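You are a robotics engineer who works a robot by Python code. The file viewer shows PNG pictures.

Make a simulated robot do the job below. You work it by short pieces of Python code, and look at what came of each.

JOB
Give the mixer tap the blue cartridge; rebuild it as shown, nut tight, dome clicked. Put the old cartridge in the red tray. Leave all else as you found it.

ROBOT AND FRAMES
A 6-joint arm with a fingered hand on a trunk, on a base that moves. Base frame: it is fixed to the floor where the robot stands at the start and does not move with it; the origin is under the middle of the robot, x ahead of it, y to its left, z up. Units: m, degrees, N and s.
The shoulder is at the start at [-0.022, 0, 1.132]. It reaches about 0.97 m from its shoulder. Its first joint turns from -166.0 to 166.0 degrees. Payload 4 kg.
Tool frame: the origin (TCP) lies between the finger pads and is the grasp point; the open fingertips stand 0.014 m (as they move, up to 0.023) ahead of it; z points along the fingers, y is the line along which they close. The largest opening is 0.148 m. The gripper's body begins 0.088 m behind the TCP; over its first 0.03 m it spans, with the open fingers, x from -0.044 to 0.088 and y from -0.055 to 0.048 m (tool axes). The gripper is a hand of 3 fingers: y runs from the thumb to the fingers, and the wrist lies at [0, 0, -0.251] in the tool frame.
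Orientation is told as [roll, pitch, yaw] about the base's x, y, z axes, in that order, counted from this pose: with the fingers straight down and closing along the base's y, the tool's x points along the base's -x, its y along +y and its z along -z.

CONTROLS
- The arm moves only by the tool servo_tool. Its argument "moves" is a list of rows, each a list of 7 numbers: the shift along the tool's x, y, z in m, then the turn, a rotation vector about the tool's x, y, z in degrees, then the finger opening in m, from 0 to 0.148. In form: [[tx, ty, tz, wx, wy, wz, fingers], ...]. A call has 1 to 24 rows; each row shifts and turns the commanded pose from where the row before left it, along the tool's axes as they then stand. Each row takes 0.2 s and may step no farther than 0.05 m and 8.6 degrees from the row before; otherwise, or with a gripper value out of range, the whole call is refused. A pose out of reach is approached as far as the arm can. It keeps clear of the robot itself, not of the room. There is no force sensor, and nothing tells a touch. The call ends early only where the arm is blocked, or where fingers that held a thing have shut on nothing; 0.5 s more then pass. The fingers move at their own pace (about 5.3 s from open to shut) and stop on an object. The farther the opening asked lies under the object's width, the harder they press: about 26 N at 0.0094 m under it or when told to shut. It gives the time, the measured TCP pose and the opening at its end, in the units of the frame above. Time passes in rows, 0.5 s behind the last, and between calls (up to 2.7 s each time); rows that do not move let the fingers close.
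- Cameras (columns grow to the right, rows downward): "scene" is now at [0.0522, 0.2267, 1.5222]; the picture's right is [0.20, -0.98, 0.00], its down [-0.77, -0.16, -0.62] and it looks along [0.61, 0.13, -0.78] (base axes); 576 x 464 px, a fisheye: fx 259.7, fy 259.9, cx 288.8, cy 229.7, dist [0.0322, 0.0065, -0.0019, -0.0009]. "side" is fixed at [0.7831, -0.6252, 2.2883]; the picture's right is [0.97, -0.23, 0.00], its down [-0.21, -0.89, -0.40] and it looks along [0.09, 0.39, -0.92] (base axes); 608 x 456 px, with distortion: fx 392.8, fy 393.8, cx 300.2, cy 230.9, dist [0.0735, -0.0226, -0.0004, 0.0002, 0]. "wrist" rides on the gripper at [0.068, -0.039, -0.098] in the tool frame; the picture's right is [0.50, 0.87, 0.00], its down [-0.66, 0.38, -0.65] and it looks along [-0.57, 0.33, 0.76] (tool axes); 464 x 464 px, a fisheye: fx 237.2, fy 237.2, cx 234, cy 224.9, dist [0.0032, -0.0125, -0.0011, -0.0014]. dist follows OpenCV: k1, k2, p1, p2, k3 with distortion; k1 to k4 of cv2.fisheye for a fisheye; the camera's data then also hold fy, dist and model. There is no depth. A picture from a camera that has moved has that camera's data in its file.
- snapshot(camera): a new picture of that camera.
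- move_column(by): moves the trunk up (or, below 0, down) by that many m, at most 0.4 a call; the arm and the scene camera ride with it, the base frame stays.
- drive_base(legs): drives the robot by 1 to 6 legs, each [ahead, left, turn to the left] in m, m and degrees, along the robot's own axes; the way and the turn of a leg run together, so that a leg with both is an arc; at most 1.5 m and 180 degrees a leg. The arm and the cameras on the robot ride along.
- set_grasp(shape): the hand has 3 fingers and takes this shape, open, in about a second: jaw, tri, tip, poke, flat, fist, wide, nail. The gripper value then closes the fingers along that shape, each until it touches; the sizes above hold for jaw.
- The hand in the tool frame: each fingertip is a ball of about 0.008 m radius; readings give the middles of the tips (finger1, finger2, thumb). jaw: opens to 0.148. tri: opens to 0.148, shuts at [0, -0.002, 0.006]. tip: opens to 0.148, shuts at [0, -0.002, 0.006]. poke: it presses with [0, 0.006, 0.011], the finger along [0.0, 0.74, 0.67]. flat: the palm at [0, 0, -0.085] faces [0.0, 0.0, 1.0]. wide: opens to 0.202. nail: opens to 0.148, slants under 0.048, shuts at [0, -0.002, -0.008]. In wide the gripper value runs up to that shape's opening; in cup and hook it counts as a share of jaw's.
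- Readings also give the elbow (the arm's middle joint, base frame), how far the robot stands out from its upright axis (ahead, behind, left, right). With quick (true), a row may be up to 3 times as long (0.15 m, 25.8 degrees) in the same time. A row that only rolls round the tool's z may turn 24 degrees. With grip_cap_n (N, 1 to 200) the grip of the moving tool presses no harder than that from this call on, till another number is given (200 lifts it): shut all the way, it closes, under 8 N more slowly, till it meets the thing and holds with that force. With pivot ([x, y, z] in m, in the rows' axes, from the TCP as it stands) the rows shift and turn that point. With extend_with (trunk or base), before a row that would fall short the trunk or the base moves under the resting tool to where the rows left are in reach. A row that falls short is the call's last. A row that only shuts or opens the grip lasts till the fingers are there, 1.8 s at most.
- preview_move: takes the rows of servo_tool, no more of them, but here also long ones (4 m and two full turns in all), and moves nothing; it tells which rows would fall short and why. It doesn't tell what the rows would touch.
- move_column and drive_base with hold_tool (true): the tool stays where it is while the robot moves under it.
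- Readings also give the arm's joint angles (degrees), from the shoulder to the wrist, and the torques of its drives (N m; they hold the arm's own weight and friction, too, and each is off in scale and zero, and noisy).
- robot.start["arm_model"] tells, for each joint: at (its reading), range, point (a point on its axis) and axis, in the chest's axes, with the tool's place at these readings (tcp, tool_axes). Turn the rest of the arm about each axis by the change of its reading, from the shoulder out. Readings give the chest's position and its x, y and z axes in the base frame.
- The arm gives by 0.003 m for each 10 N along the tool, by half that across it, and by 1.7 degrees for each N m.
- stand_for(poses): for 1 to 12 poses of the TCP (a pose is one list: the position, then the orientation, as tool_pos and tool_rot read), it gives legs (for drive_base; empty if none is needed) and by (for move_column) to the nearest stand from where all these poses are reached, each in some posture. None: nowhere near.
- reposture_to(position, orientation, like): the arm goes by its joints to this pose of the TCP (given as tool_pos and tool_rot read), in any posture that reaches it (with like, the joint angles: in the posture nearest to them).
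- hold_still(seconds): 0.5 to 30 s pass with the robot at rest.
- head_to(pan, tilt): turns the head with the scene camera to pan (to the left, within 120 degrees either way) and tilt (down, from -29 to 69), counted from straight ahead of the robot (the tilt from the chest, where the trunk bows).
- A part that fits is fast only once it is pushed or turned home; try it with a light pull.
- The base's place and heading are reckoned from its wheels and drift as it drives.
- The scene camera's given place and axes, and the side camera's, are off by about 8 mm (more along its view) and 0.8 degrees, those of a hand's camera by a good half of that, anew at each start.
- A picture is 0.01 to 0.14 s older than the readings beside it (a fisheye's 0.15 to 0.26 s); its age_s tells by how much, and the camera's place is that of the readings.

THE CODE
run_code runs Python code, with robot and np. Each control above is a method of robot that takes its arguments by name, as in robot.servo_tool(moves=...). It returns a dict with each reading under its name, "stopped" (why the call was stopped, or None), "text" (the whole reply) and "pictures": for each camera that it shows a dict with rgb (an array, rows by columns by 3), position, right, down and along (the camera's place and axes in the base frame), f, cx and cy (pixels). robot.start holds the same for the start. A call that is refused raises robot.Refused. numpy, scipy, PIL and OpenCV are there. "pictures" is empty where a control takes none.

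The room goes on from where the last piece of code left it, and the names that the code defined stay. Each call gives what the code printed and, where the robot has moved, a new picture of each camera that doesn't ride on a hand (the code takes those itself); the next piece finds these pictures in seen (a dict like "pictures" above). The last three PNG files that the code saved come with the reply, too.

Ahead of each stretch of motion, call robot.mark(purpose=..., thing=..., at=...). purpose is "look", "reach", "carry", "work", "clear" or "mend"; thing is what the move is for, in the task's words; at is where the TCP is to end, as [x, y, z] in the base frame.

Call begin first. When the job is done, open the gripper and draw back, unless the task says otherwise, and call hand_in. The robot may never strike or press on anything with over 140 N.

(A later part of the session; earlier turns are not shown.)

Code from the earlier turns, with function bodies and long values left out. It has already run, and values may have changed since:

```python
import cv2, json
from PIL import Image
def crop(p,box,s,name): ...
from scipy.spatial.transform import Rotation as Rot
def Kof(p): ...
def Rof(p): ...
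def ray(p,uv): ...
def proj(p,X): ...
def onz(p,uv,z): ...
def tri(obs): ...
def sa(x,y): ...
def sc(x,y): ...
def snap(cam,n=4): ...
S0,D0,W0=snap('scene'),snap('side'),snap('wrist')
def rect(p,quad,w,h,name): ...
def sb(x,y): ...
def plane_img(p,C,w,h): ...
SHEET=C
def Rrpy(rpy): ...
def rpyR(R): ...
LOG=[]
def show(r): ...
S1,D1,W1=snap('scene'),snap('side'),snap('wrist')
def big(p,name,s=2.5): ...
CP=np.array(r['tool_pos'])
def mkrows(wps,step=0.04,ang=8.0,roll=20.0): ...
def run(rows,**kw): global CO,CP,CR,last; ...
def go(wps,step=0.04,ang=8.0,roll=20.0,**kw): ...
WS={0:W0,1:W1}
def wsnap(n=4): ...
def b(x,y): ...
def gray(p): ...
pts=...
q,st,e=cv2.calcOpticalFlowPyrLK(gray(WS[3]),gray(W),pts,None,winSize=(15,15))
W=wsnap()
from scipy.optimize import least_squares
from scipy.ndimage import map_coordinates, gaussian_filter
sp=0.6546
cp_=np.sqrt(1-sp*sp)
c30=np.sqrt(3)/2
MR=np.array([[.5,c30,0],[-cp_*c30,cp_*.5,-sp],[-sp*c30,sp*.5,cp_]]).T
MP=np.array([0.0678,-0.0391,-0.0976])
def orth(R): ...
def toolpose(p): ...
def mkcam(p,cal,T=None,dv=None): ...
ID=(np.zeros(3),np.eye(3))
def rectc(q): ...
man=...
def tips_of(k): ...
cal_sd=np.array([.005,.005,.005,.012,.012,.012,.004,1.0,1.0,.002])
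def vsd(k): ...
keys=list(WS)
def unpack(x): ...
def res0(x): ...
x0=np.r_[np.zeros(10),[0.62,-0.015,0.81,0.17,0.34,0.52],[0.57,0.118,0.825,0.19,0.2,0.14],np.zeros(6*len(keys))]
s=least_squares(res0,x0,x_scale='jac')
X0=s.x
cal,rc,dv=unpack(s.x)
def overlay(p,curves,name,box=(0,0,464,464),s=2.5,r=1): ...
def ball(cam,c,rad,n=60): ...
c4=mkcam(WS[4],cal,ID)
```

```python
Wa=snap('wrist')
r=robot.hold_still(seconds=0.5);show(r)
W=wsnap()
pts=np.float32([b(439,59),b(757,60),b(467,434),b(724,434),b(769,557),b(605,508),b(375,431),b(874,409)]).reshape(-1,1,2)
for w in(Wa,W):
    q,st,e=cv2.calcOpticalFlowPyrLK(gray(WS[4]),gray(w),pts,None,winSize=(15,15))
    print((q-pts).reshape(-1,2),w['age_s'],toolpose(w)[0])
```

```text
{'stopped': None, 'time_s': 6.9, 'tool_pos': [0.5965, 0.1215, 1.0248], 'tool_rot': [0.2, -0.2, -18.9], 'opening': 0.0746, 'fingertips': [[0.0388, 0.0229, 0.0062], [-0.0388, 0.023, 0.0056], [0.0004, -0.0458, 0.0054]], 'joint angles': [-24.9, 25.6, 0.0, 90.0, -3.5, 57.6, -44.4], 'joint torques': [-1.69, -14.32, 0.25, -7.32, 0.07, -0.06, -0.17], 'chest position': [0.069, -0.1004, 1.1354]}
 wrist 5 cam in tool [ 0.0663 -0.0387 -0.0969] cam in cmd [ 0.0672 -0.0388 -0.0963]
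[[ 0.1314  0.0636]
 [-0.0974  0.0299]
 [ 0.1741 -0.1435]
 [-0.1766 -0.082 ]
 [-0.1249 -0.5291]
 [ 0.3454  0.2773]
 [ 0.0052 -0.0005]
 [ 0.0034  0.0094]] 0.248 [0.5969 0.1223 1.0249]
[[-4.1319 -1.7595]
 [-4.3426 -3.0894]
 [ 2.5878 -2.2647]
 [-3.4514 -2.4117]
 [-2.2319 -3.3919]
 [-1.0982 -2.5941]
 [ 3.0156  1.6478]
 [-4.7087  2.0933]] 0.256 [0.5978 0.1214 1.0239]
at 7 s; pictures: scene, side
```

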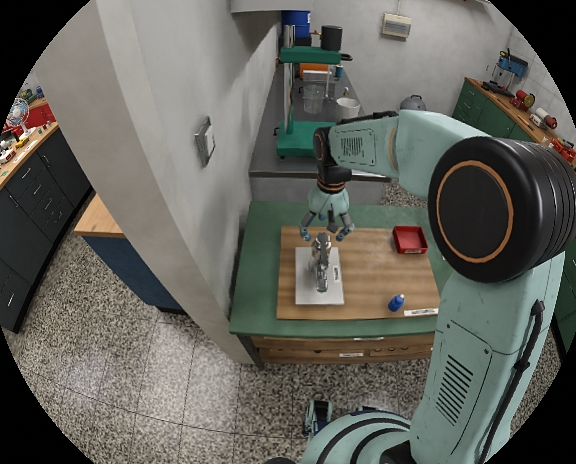

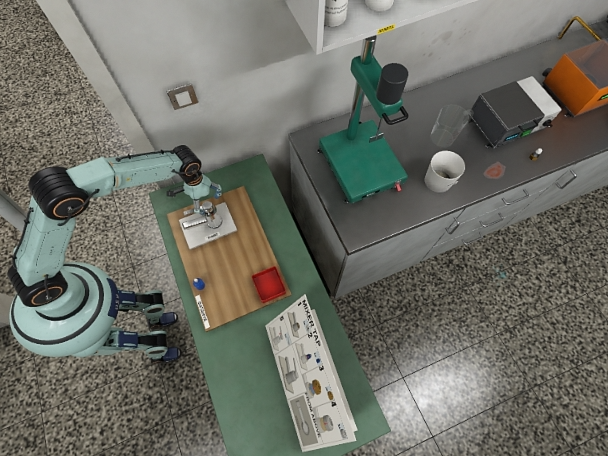

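```python
def edge_search(p,uv,nrm,L=3.0,sig=0.6,fn=None):
    im=p['rgb'].astype(float)
    s=np.arange(-L-1,L+1.01,0.1)
    Q=uv[:,None,:]+s[None,:,None]*nrm[:,None,:]
    if fn is None: chans=[im[...,c] for c in range(3)]
    else: chans=[fn(im)]
    g=0
    for ch in chans:
        v=map_coordinates(gaussian_filter(ch,sig),[Q[...,1],Q[...,0]],order=3,mode='nearest')
        g=g+np.gradient(v,0.1,axis=1)**2
    g=np.sqrt(g)[:,10:-10]; s=s[10:-10]
    i=g.argmax(1); ok=(i>0)&(i<len(s)-1)
    return uv+s[i][:,None]*nrm,g.max(1)*ok
def normals(c):
    t=np.gradient(c,axis=0);n=np.c_[t[:,1],-t[:,0]];return n/np.linalg.norm(n,axis=1)[:,None]
def tip_edges(p,c,rad,a0,a1):
    t=np.radians(np.linspace(a0,a1,16));n=np.c_[np.cos(t),np.sin(t)]
    e,g=edge_search(p,np.array(c)+rad*n,n,L=4); return e[g>4]
TE={0:[tip_edges(WS[0],b(938,362),14.5,130,300),tip_edges(WS[0],b(599,721),10.5,190,350),tip_edges(WS[0],b(268,356),14.5,-120,50)],
    5:[tip_edges(WS[5],b(794,425),16,110,270),tip_edges(WS[5],b(601,648),12.5,190,350),tip_edges(WS[5],b(421,425),16,-110,40)]}
overlay(WS[0],TE[0],'a.png',(80,110,400,320),3.6);overlay(WS[5],TE[5],'b.png',(120,120,380,320),4.5);
laststep={1:np.r_[0.03,-0.025,0,0,0,0],2:np.r_[np.array([0.525-.4484,-0.11+.3451,1.04-1.1206])/7,0,0,np.radians(-8/7)],
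 3:np.r_[np.array([0.047,0.15,-0.01])/4,0,0,np.radians(-7/4)],4:np.r_[np.array([0.025,0.081,-0.005])/3,0,0,np.radians(-4/3)]}
az=np.radians([30,150,270])
def tipmodel(op): return np.c_[np.cos(az)*(op/2+.008),np.sin(az)*(op/2+.008),[.006]*3]
TP={0:tipmodel(.148),5:tipmodel(.0745)}
keys=list(WS)
def vsd(k): 
    if k==0: return np.array([.005,.005,.0005,.0015,.0015,.006])
    if k in laststep: return np.array([.001]*3+[.003]*3)
    return np.array([.0005]*3+[.0015]*3)
def tipres(cal,rad):
    o=[]
    for k in TE:
        cam=mkcam(WS[k],cal,ID)
        for e,c in zip(TE[k],TP[k]):
            d=c-cam['position'];L=np.linalg.norm(d)
            o.append((np.arccos(ray(cam,e)@d/L)-np.arcsin(rad/L))*237/1.0)
    return np.concatenate(o)
def res1(x):
    cal,rc,dv=unpack(x[:-2]); lag,rad=x[-2:]
    cams={k:mkcam(WS[k],cal,dv=dv[k]-lag*laststep.get(k,0)*(k>1)) for k in keys}
    o=[cal/cal_sd,[(rad-.008)/.0005]]+[dv[k]/vsd(k) for k in keys]
    for k,n,c,uv in man: o.append((proj(cams[k],rectc(rc[n])[c])-uv)/0.4)
    o.append(tipres(cal,rad))
    return np.concatenate(o)
big(WS[5],'c.png')
```

```text
at 7 s; pictures: a.png, b.png, c.png
```

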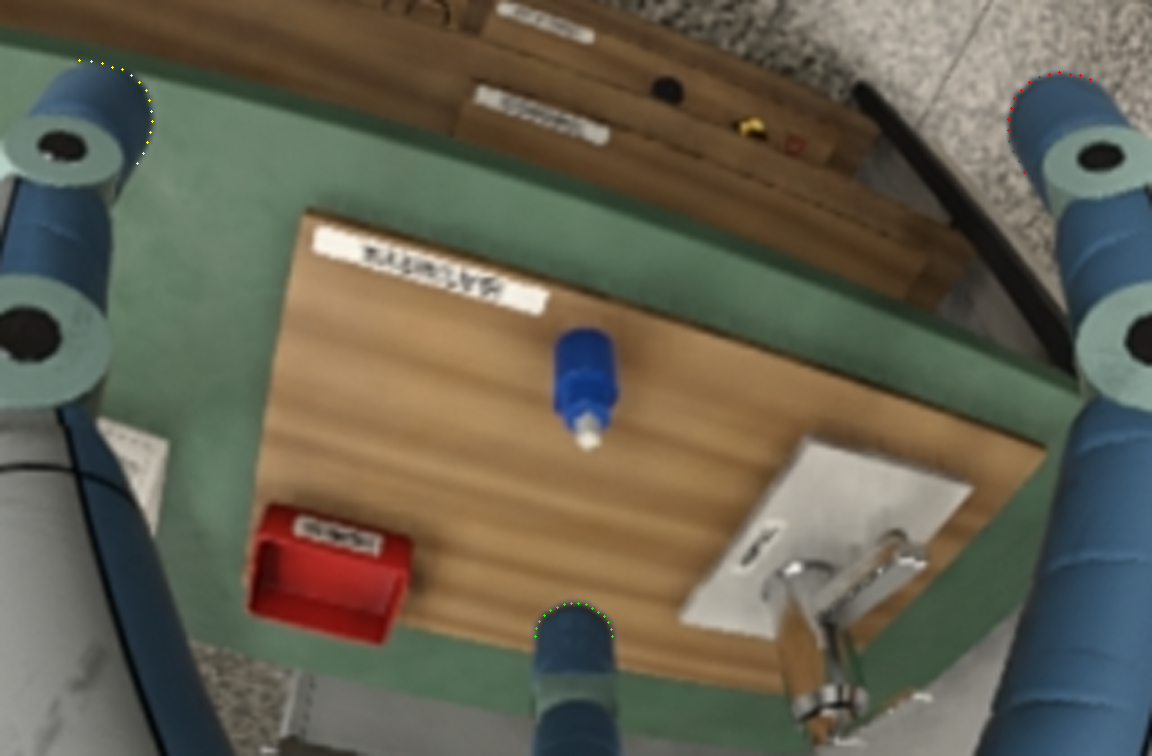

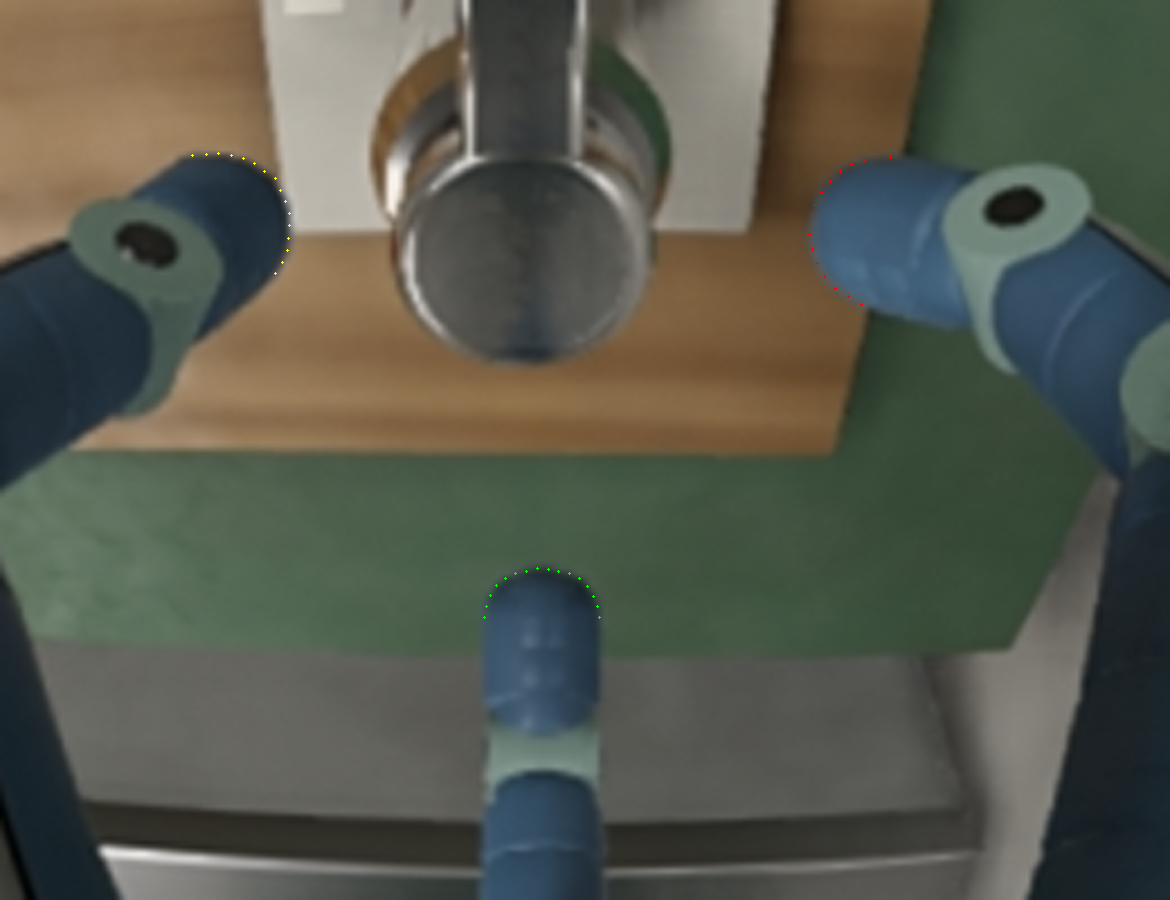

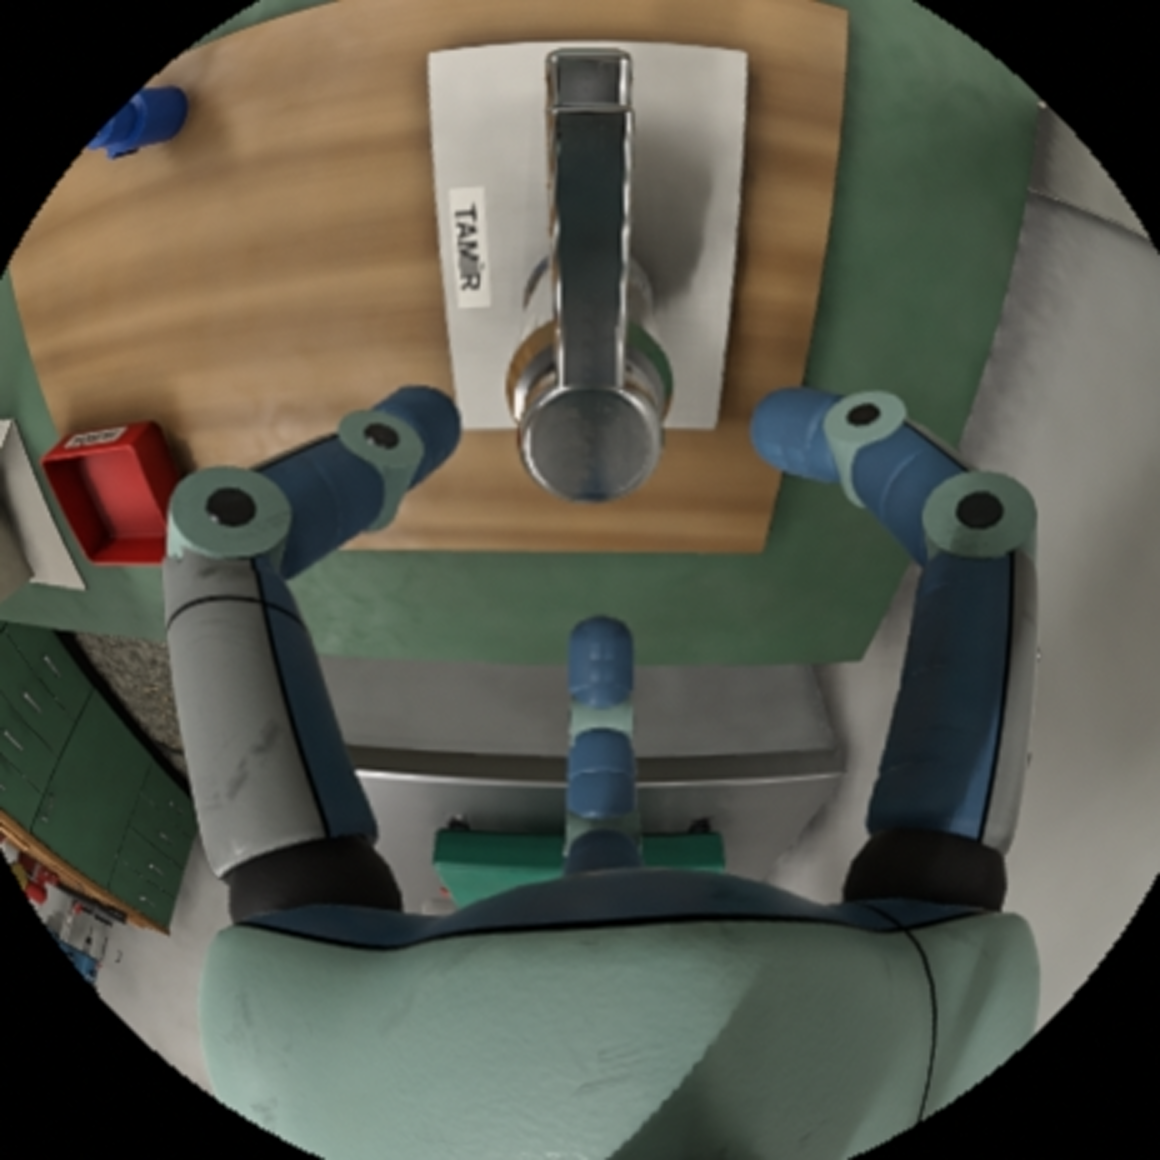

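```python
man+=[(5,'p','FR',b(428,54)),(5,'p','FL',b(747,53)),(5,'p','BL',b(716,428)),(5,'b','FL',b(848,12)),(5,'b','BL',b(762,552))]
x0=np.r_[X0[:22],np.zeros(6*len(keys)),0.15,0.008]
s=least_squares(res1,x0,x_scale='jac');X1=s.x
def rep(x):
    cal,rc,dv=unpack(x[:-2]);print('cal',cal,np.degrees(cal[3:6]),'lag,rad',x[-2:]);print(rc)
    for k in dv: print(k,(dv[k][:3]*1000).round(2),np.degrees(dv[k][3:]).round(2))
rep(s.x);print(np.sqrt(np.mean(s.fun**2)))
def camsof(x):
    cal,rc,dv=unpack(x[:-2]); return {k:mkcam(WS[k],cal,dv=dv[k]-x[-2]*laststep.get(k,0)*(k>1)) for k in keys}
SIDES=[('FL','FR'),('FR','BR'),('BR','BL'),('BL','FL')]
def find_edges(cam,rc,L=2.0):
    out=[]
    for n in rc:
        c=rectc(rc[n])
        for a,e in SIDES:
            X=c[a]+(c[e]-c[a])*np.linspace(.03,.97,50)[:,None]; uv=proj(cam,X); nr=normals(uv)
            q,g=edge_search(cam,uv,nr,L=L)
            ok=(g>12)&(np.hypot(q[:,0]-234,q[:,1]-225)<250)&(q.min(1)>3)&(q.max(1)<460)
            d=((q-uv)*nr).sum(1)
            if ok.sum()<8: continue
            t=np.linspace(-1,1,50); best=None
            for i in np.where(ok)[0]:
                for sl in np.linspace(-1,1,11):
                    m=ok&(np.abs(d-d[i]-sl*(t-t[i]))<.35)
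                    if best is None or m.sum()>best.sum(): best=m
            if best.sum()>=8: out.append((n,a,e,q[best]))
    return out
def edge_res(cam,rc,E):
    o=[]
    for n,a,e,q in E:
        c=rectc(rc[n]); nn=np.cross(c[a]-cam['position'],c[e]-cam['position']);nn/=np.linalg.norm(nn)
        o.append(ray(cam,q)@nn*237)
    return np.concatenate(o)
cams=camsof(X1); rc=unpack(X1[:-2])[1]
ED={k:find_edges(cams[k],rc) for k in keys}
def res2(x):
    cal,rc,dv=unpack(x[:-2]); cams=camsof(x); rad=x[-1]
    o=[cal/cal_sd,[(rad-.008)/.0005]]+[dv[k]/vsd(k) for k in keys]
    for k in keys: o.append(edge_res(cams[k],rc,ED[k])/1.0)
    o.append(tipres(cal,rad))
    return np.concatenate(o)
s=least_squares(res2,X1,x_scale='jac');X2=s.x;rep(X2);print(np.sqrt(np.mean(s.fun**2)))
print(np.sqrt(np.diag(np.linalg.inv(s.jac.T@s.jac)))[:22])
overlay(WS[3],[e[3] for e in ED[3]],'a.png');
```

```text
cal [-0.0022 -0.0039 -0.0038  0.0016  0.0042 -0.0006 -0.0015  0.6241 -0.2851
  0.0005] [ 0.0895  0.242  -0.0367] lag,rad [0.0424 0.009 ]
{'b': array([ 0.6246, -0.0171,  0.8254,  0.1809,  0.3393,  0.5216]), 'p': array([0.571 , 0.1141, 0.839 , 0.1999, 0.1999, 0.1413])}
0 [ 1.58 -2.93  0.68] [ 0.08 -0.06  0.36]
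1 [-0.16  0.58 -0.14] [ 0.1   0.08 -0.16]
2 [ 0.65 -0.79 -2.04] [-0.29  0.08 -0.1 ]
3 [ 0.64  1.4  -0.71] [ 0.07  0.04 -0.  ]
4 [-0.44 -2.51 -0.85] [-0.28  0.07 -0.  ]
5 [-0.19  0.36  0.25] [0.04 0.02 0.03]
0.6850054163556282
cal [-0.0018 -0.0038 -0.0043 -0.0005  0.0001 -0.0024  0.002  -0.0195  0.2827
  0.0008] [-0.0278  0.0031 -0.1355] lag,rad [0.0213 0.009 ]
{'b': array([ 0.6251, -0.0178,  0.8255,  0.181 ,  0.3404,  0.5216]), 'p': array([0.5716, 0.1137, 0.839 , 0.1977, 0.2009, 0.141 ])}
0 [ 1.65 -0.47  0.32] [ 0.06 -0.04  0.14]
1 [-1.08  0.14  0.09] [ 0.11 -0.03  0.02]
2 [ 1.06 -0.24 -2.27] [-0.36  0.14 -0.1 ]
3 [ 0.55  1.78 -0.98] [-0.05 -0.01  0.03]
4 [-0.57 -3.66 -0.51] [-0.11  0.1   0.1 ]
5 [-0.01  0.5   0.6 ] [ 0.04 -0.    0.01]
0.24857813002787282
[0.0004 0.0003 0.0005 0.0034 0.0033 0.0012 0.0029 0.7414 0.7585 0.0016
 0.0009 0.0007 0.0011 0.0018 0.001  0.0014 0.0008 0.0006 0.0009 0.002
 0.0006 0.0004]
at 7 s; pictures: a.png
```

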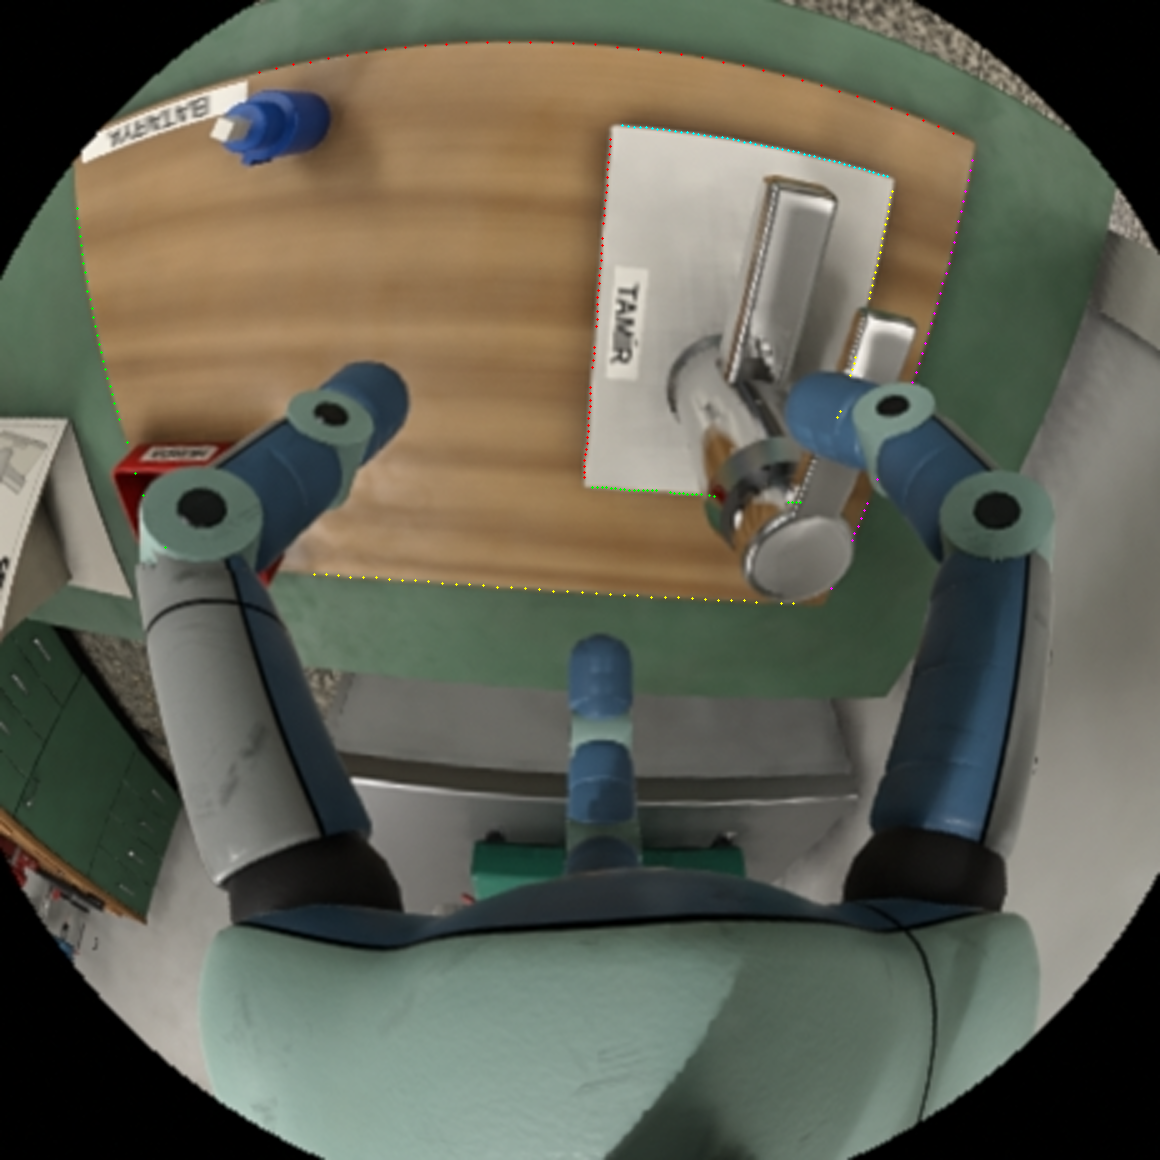

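```python
CAL=X2[:10].copy(); RC=unpack(X2[:-2])[1]; CAMS=camsof(X2)
def circ(c,r,z,a0=0,a1=360,n=72):
    t=np.radians(np.linspace(a0,a1,n)); return np.c_[c[0]+r*np.cos(t),c[1]+r*np.sin(t),np.full(n,z)]
print(tri([(CAMS[3],b(800,558)),(CAMS[5],b(591,442.5)),(CAMS[4],b(606,451))]))
print('tip',tri([(CAMS[3],b(891,316)),(CAMS[5],b(592,108))]))
print('spout tip',tri([(CAMS[3],b(806,189)),(CAMS[5],b(590,54))]))
def fitcirc(views,x,L=2.5,it=3,fix=None):
    x=np.array(x,float); free=[i for i in range(4) if not fix or i not in fix]
    for _ in range(it):
        E=[]
        for cam,a0,a1 in views:
            uv=proj(cam,circ(x[:2],x[3],x[2],a0,a1,max(6,int(abs(a1-a0)/6))));q,g=edge_search(cam,uv,normals(uv),L=L);E.append((cam,q[g>5]))
        def f(v):
            y=x.copy();y[free]=v
            return np.concatenate([(np.linalg.norm(onz(c,q,y[2])[:,:2]-y[:2],axis=1)-y[3])*1000 for c,q in E if len(q)])
        s=least_squares(f,x[free],loss='soft_l1',f_scale=.2,x_scale=.001);x[free]=s.x;L=max(1.2,L*.7)
    print('circle',x,'mad mm',np.median(np.abs(s.fun)).round(2),len(s.fun)); return x
h=fitcirc([(CAMS[3],-40,120),(CAMS[5],-70,95),(CAMS[4],-70,95)],[0.596,0.119,0.987,0.018])
ax=h[:2]
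for k,n,box in((3,'a',(255,110,375,250)),(5,'b',(180,90,300,215)),(2,'c',(310,185,390,290))):
    overlay(CAMS[k],[proj(CAMS[k],circ(ax,r_,z_)) for r_,z_ in((h[3],h[2]),(h[3],h[2]-.022),(0.025,0.950),(0.029,0.84))],n+'.png',box,8)
```

```text
(array([0.6008, 0.1201, 0.9815]), [array([-0.,  0.]), array([0.4, 0. ]), array([-0.4, -0.1])])
tip (array([0.5136, 0.1026, 0.9892]), [array([-0.4,  0.5]), array([ 0.4, -0.7])])
spout tip (array([0.4887, 0.098 , 0.9045]), [array([-0.2,  0.3]), array([ 0.2, -0.4])])
circle [0.6009 0.1203 0.9856 0.0167] mad mm 0.35 60
at 7 s; pictures: a.png, b.png, c.png
```

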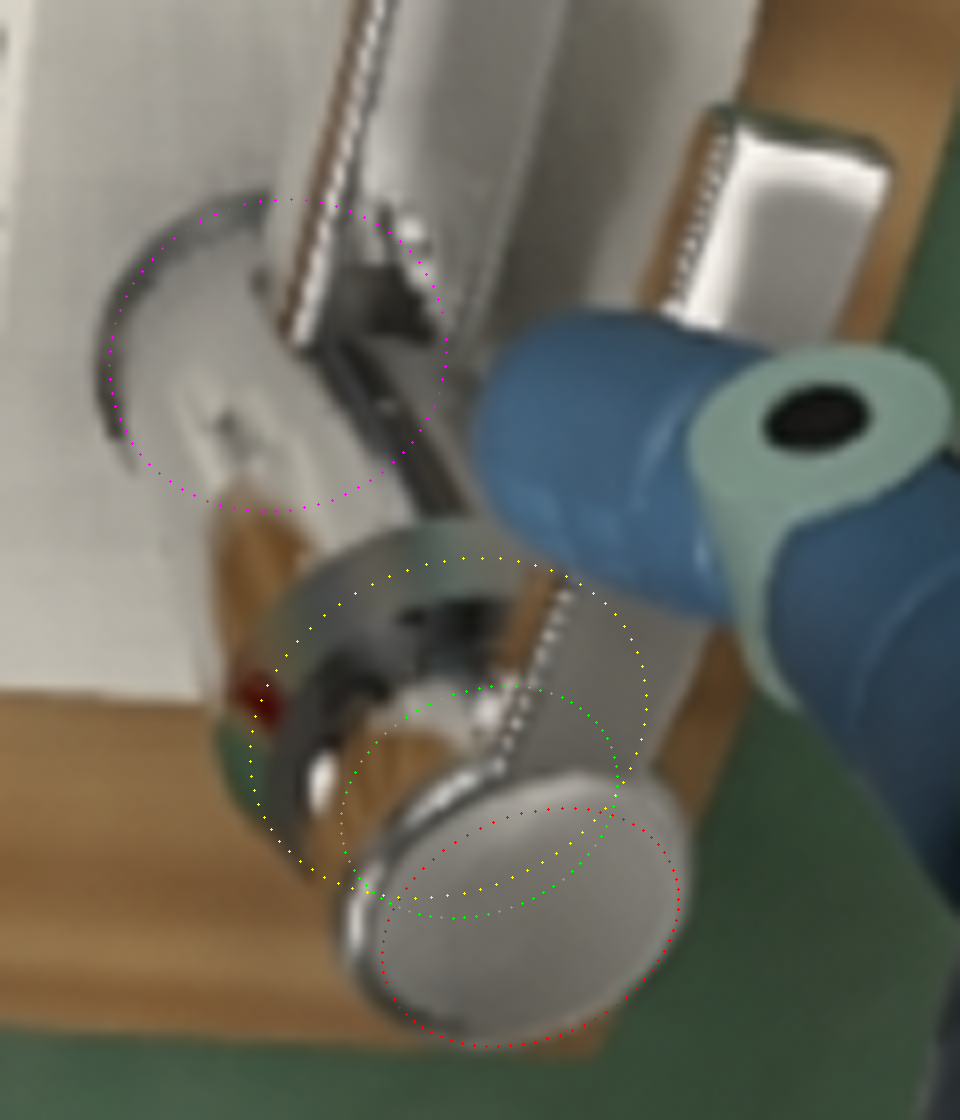

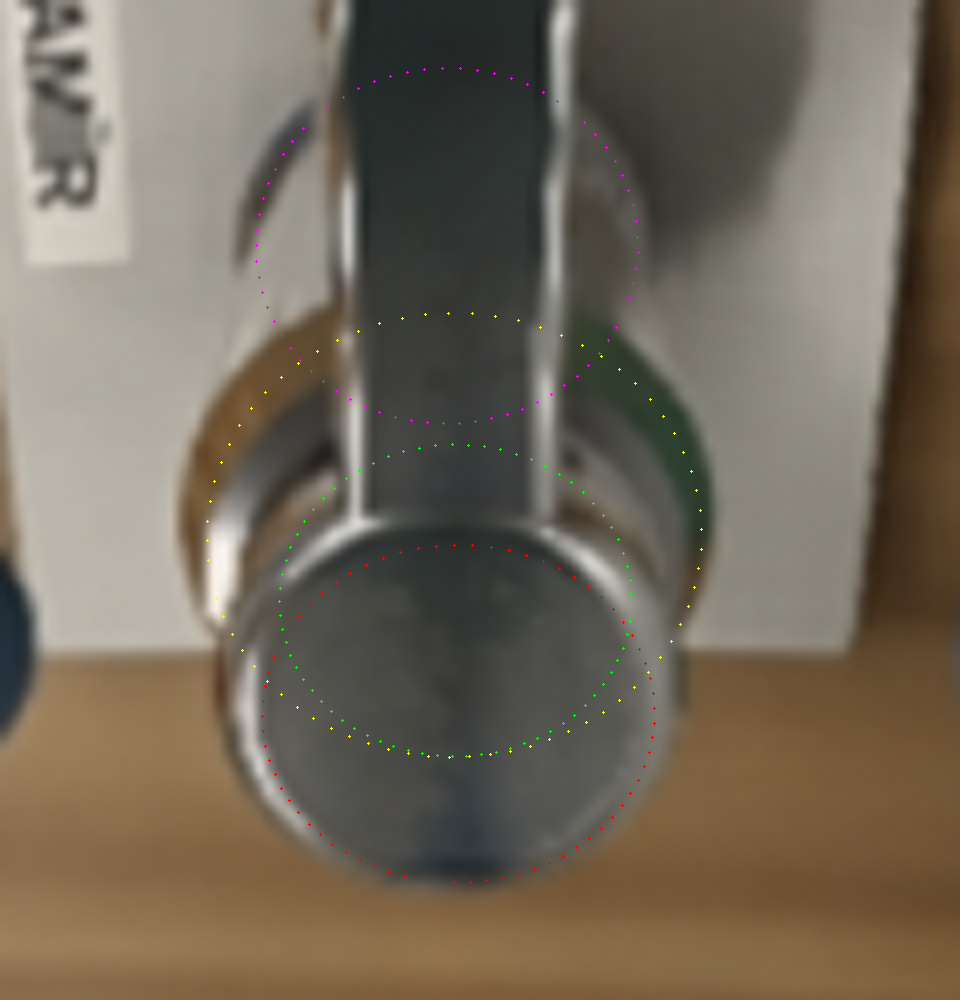

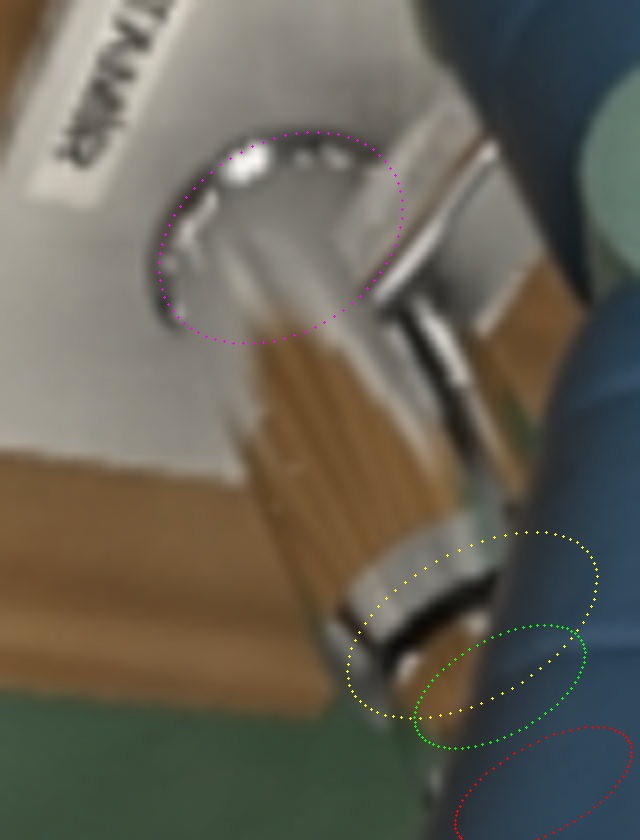

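```python
AX=np.array([0.601,0.1196]); TAPYAW=np.degrees(RC['p'][3]);print(TAPYAW)
prof=((0.018,0.982),(0.021,0.974),(0.021,0.957),(0.0275,0.943),(0.024,0.952))
for k,n,box,s_ in((3,'a',(275,165,350,250),13),(5,'b',(195,120,280,210),12)):
    overlay(CAMS[k],[proj(CAMS[k],circ(AX,r_,z_)) for r_,z_ in prof],n+'.png',box,s_)
im=np.hstack([plane_img(W0,SHEET,2200,1560)[780:1440,700:1400],plane_img(W1,SHEET,2200,1560)[780:1440,0:600]])
Image.fromarray(im).save('c.png')
```

```text
11.32545407827589
at 7 s; pictures: a.png, b.png, c.png
```

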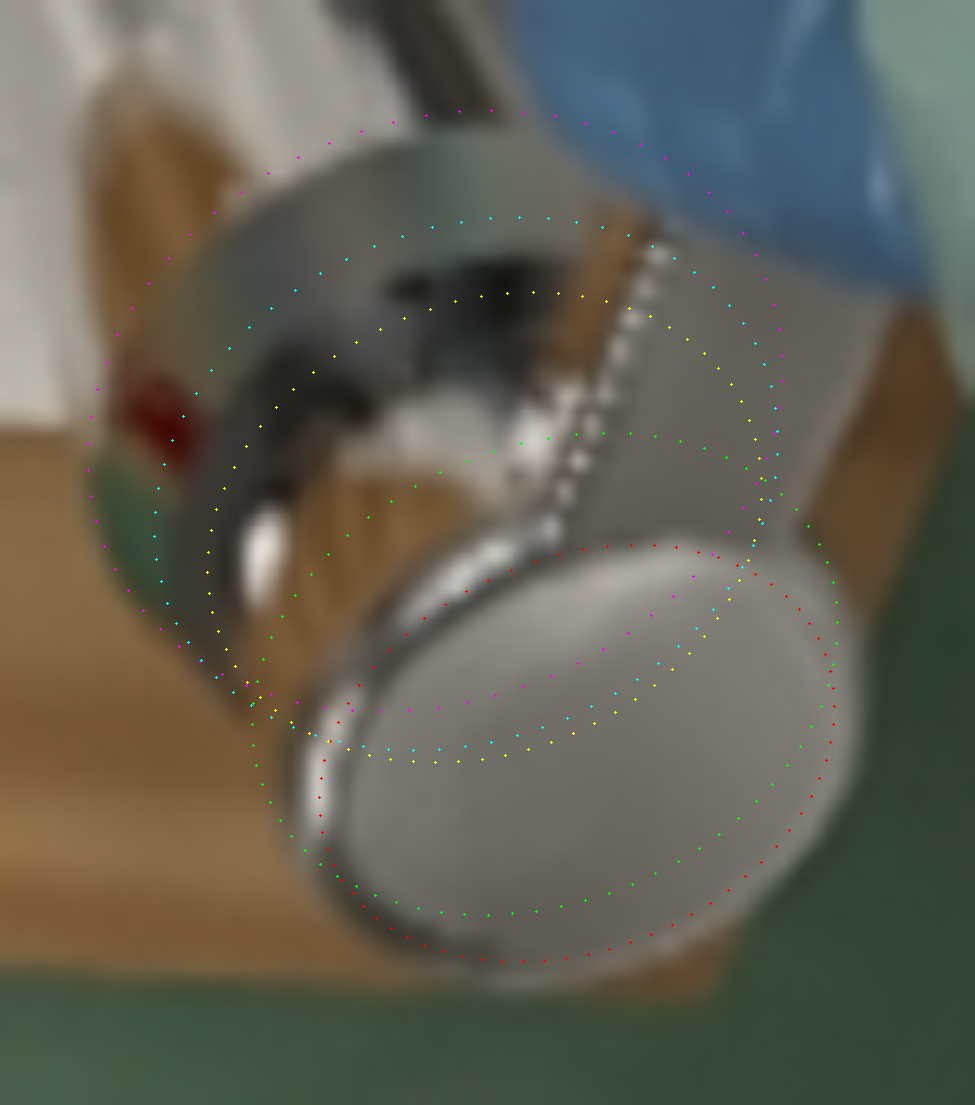

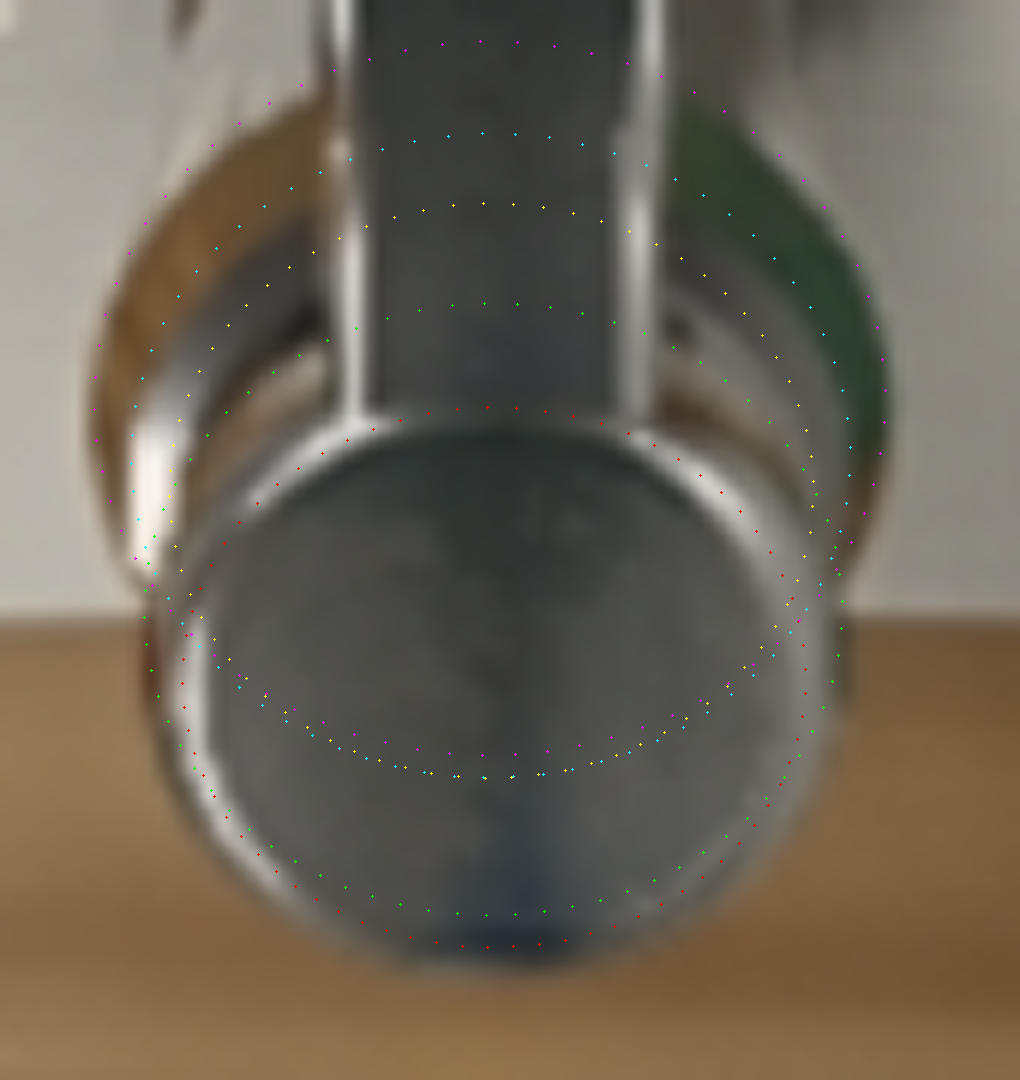

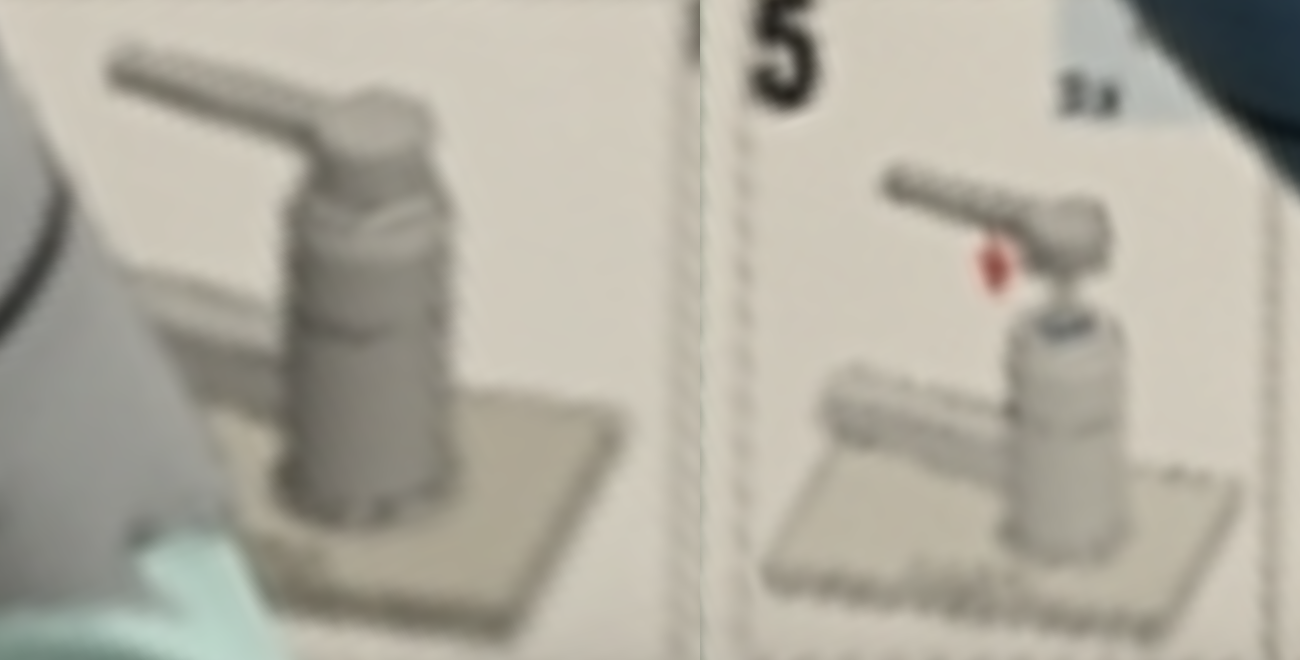

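```python
def locate(p,rc=None,verbose=True):
    rc=RC if rc is None else rc
    sd=np.array([.001]*3+[.003]*3); v=np.zeros(6)
    for L in(3.0,1.5):
        E=find_edges(mkcam(p,CAL,dv=v),rc,L)
        s=least_squares(lambda v:np.r_[v/sd,edge_res(mkcam(p,CAL,dv=v),rc,E)/.5],v,x_scale=sd,loss='soft_l1');v=s.x
    cam=mkcam(p,CAL,dv=v); t,R=toolpose(p); cam['t']=t+v[:3]; cam['R']=Rot.from_rotvec(v[3:]).as_matrix()@R; cam['E']=E
    if verbose: print(' seen tool',cam['t'],rpyR(cam['R']).round(2),'minus cmd mm',((cam['t']-p['CP'])*1000).round(2),'| camread-cmd',((t-p['CP'])*1000).round(1),'rms px',(np.sqrt(np.mean(s.fun[6:]**2))*.5).round(2),len(s.fun))
    return cam
def look(wait=True):
    if wait: r=robot.hold_still(seconds=0.5);show(r)
    p=wsnap(); k=max(WS); CAMS[k]=locate(p); return CAMS[k]
def tipsw(c): return np.array(c['read']['fingertips'])@c['R'].T+c['t']
robot.mark(purpose='reach',thing='mixer tap lever',at=[0.6003,0.1188,0.975])
go([([0.6003,0.1188,1.0],-18.7,0.068),([0.6003,0.1188,0.975],-18.7,0.058,0.0125)],step=0.03)
c=look()
overlay(c,[proj(c,circ(AX,r_,z_)) for r_,z_ in ((0.019,0.982),(0.020,0.978),(0.020,0.958),(0.0275,0.943))],'a.png',(150,130,330,300),6.5);
```

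```text
{'stopped': None, 'time_s': 7.9, 'tool_pos': [0.5999, 0.1188, 0.9765], 'tool_rot': [0.2, -0.2, -18.9], 'opening': 0.0523, 'fingertips': [[0.0264, 0.0145, 0.0046], [-0.0256, 0.0156, 0.0039], [0.0004, -0.0332, 0.0051]], 'joint angles': [-24.2, 29.6, 0.0, 92.2, -3.7, 51.4, -44.7], 'joint torques': [-1.9, -14.92, 0.43, -7.24, -0.02, -0.06, -0.15], 'chest position': [0.0691, -0.1002, 1.1354]}
 cmd [0.6003 0.1188 0.975 ] [  0.    0.  -18.7] meas-cmd mm [-0.4  0.   1.5]
{'stopped': None, 'time_s': 8.4, 'tool_pos': [0.5998, 0.1186, 0.9766], 'tool_rot': [0.2, -0.2, -18.9], 'opening': 0.057, 'fingertips': [[0.0319, 0.0181, 0.0072], [-0.0321, 0.0176, 0.006], [0.0, -0.0374, 0.0062]], 'joint angles': [-24.2, 29.6, 0.0, 92.2, -3.7, 51.4, -44.7], 'joint torques': [-2.07, -14.64, 0.45, -7.56, 0.05, 0.05, -0.1], 'chest position': [0.069, -0.1003, 1.1354]}
 wrist 6 cam in tool [ 0.0676 -0.0381 -0.0962] cam in cmd [ 0.0684 -0.0386 -0.0974]
 seen tool [0.6005 0.1195 0.9742] [  0.19  -0.08 -18.88] minus cmd mm [ 0.18  0.71 -0.8 ] | camread-cmd [-0.1  0.8  0.1] rms px 0.15 196
at 8 s; pictures: scene, side, a.png
```

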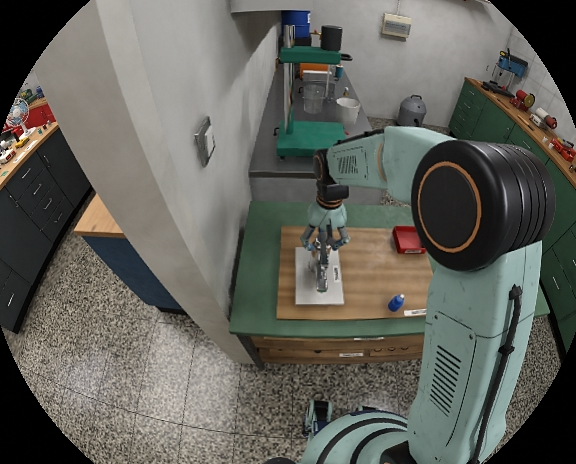

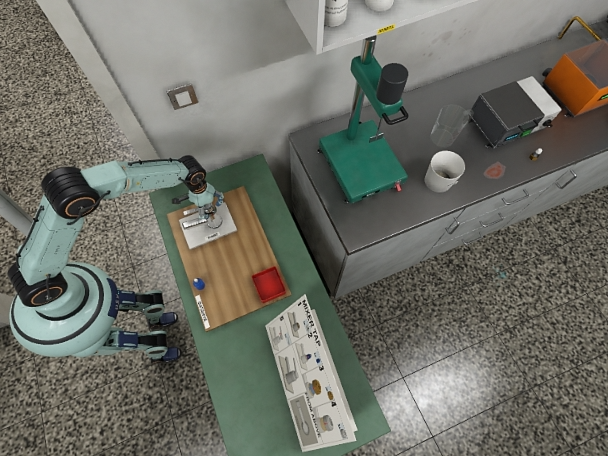

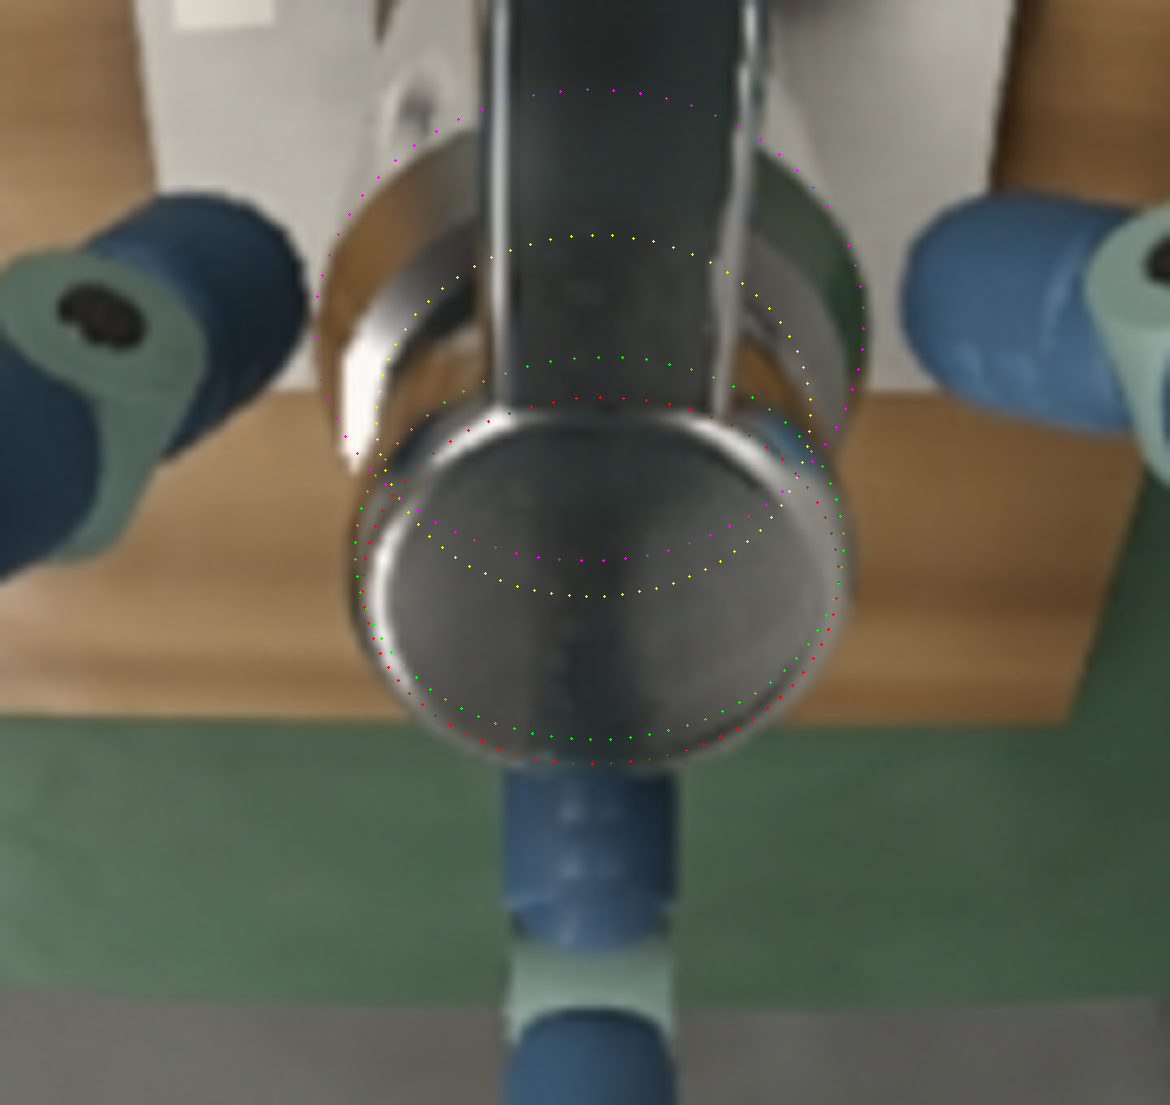

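```python
go([(None,None,0.026)])
c=look(); LEV_GRIP=c; LEV_CP=CP.copy()
overlay(c,[proj(c,circ(AX,r_,z_)) for r_,z_ in ((0.019,0.982),(0.020,0.978),(0.020,0.958),(0.0275,0.943))],'a.png',(150,130,330,300),6.5);
```

```text
{'stopped': None, 'time_s': 9.5, 'tool_pos': [0.5997, 0.1185, 0.9761], 'tool_rot': [0.2, -0.2, -18.9], 'opening': 0.0372, 'fingertips': [[0.0229, 0.0131, 0.0049], [-0.0221, 0.0116, 0.0057], [-0.0008, -0.0246, 0.0051]], 'joint angles': [-24.2, 29.6, 0.0, 92.3, -3.7, 51.4, -44.7], 'joint torques': [-2.5, -15.44, 0.16, -8.16, 0.05, 0.0, -0.11], 'chest position': [0.0691, -0.1004, 1.1354]}
 cmd [0.6003 0.1188 0.975 ] [  0.    0.  -18.7] meas-cmd mm [-0.6 -0.3  1.1]
{'stopped': None, 'time_s': 10.0, 'tool_pos': [0.5998, 0.1186, 0.9761], 'tool_rot': [0.2, -0.2, -18.9], 'opening': 0.0371, 'fingertips': [[0.0229, 0.0131, 0.0049], [-0.0221, 0.0116, 0.0057], [-0.0008, -0.0246, 0.0051]], 'joint angles': [-24.2, 29.6, 0.0, 92.3, -3.7, 51.4, -44.7], 'joint torques': [-2.41, -14.99, 0.34, -8.3, 0.02, -0.07, -0.15], 'chest position': [0.0691, -0.1003, 1.1354]}
 wrist 7 cam in tool [ 0.0676 -0.0381 -0.0962] cam in cmd [ 0.0684 -0.0386 -0.0969]
 seen tool [0.6005 0.1196 0.9739] [  0.17  -0.1  -18.88] minus cmd mm [ 0.23  0.83 -1.11] | camread-cmd [-0.1  0.8 -0.4] rms px 0.15 204
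at 10 s; pictures: scene, side, a.png
```

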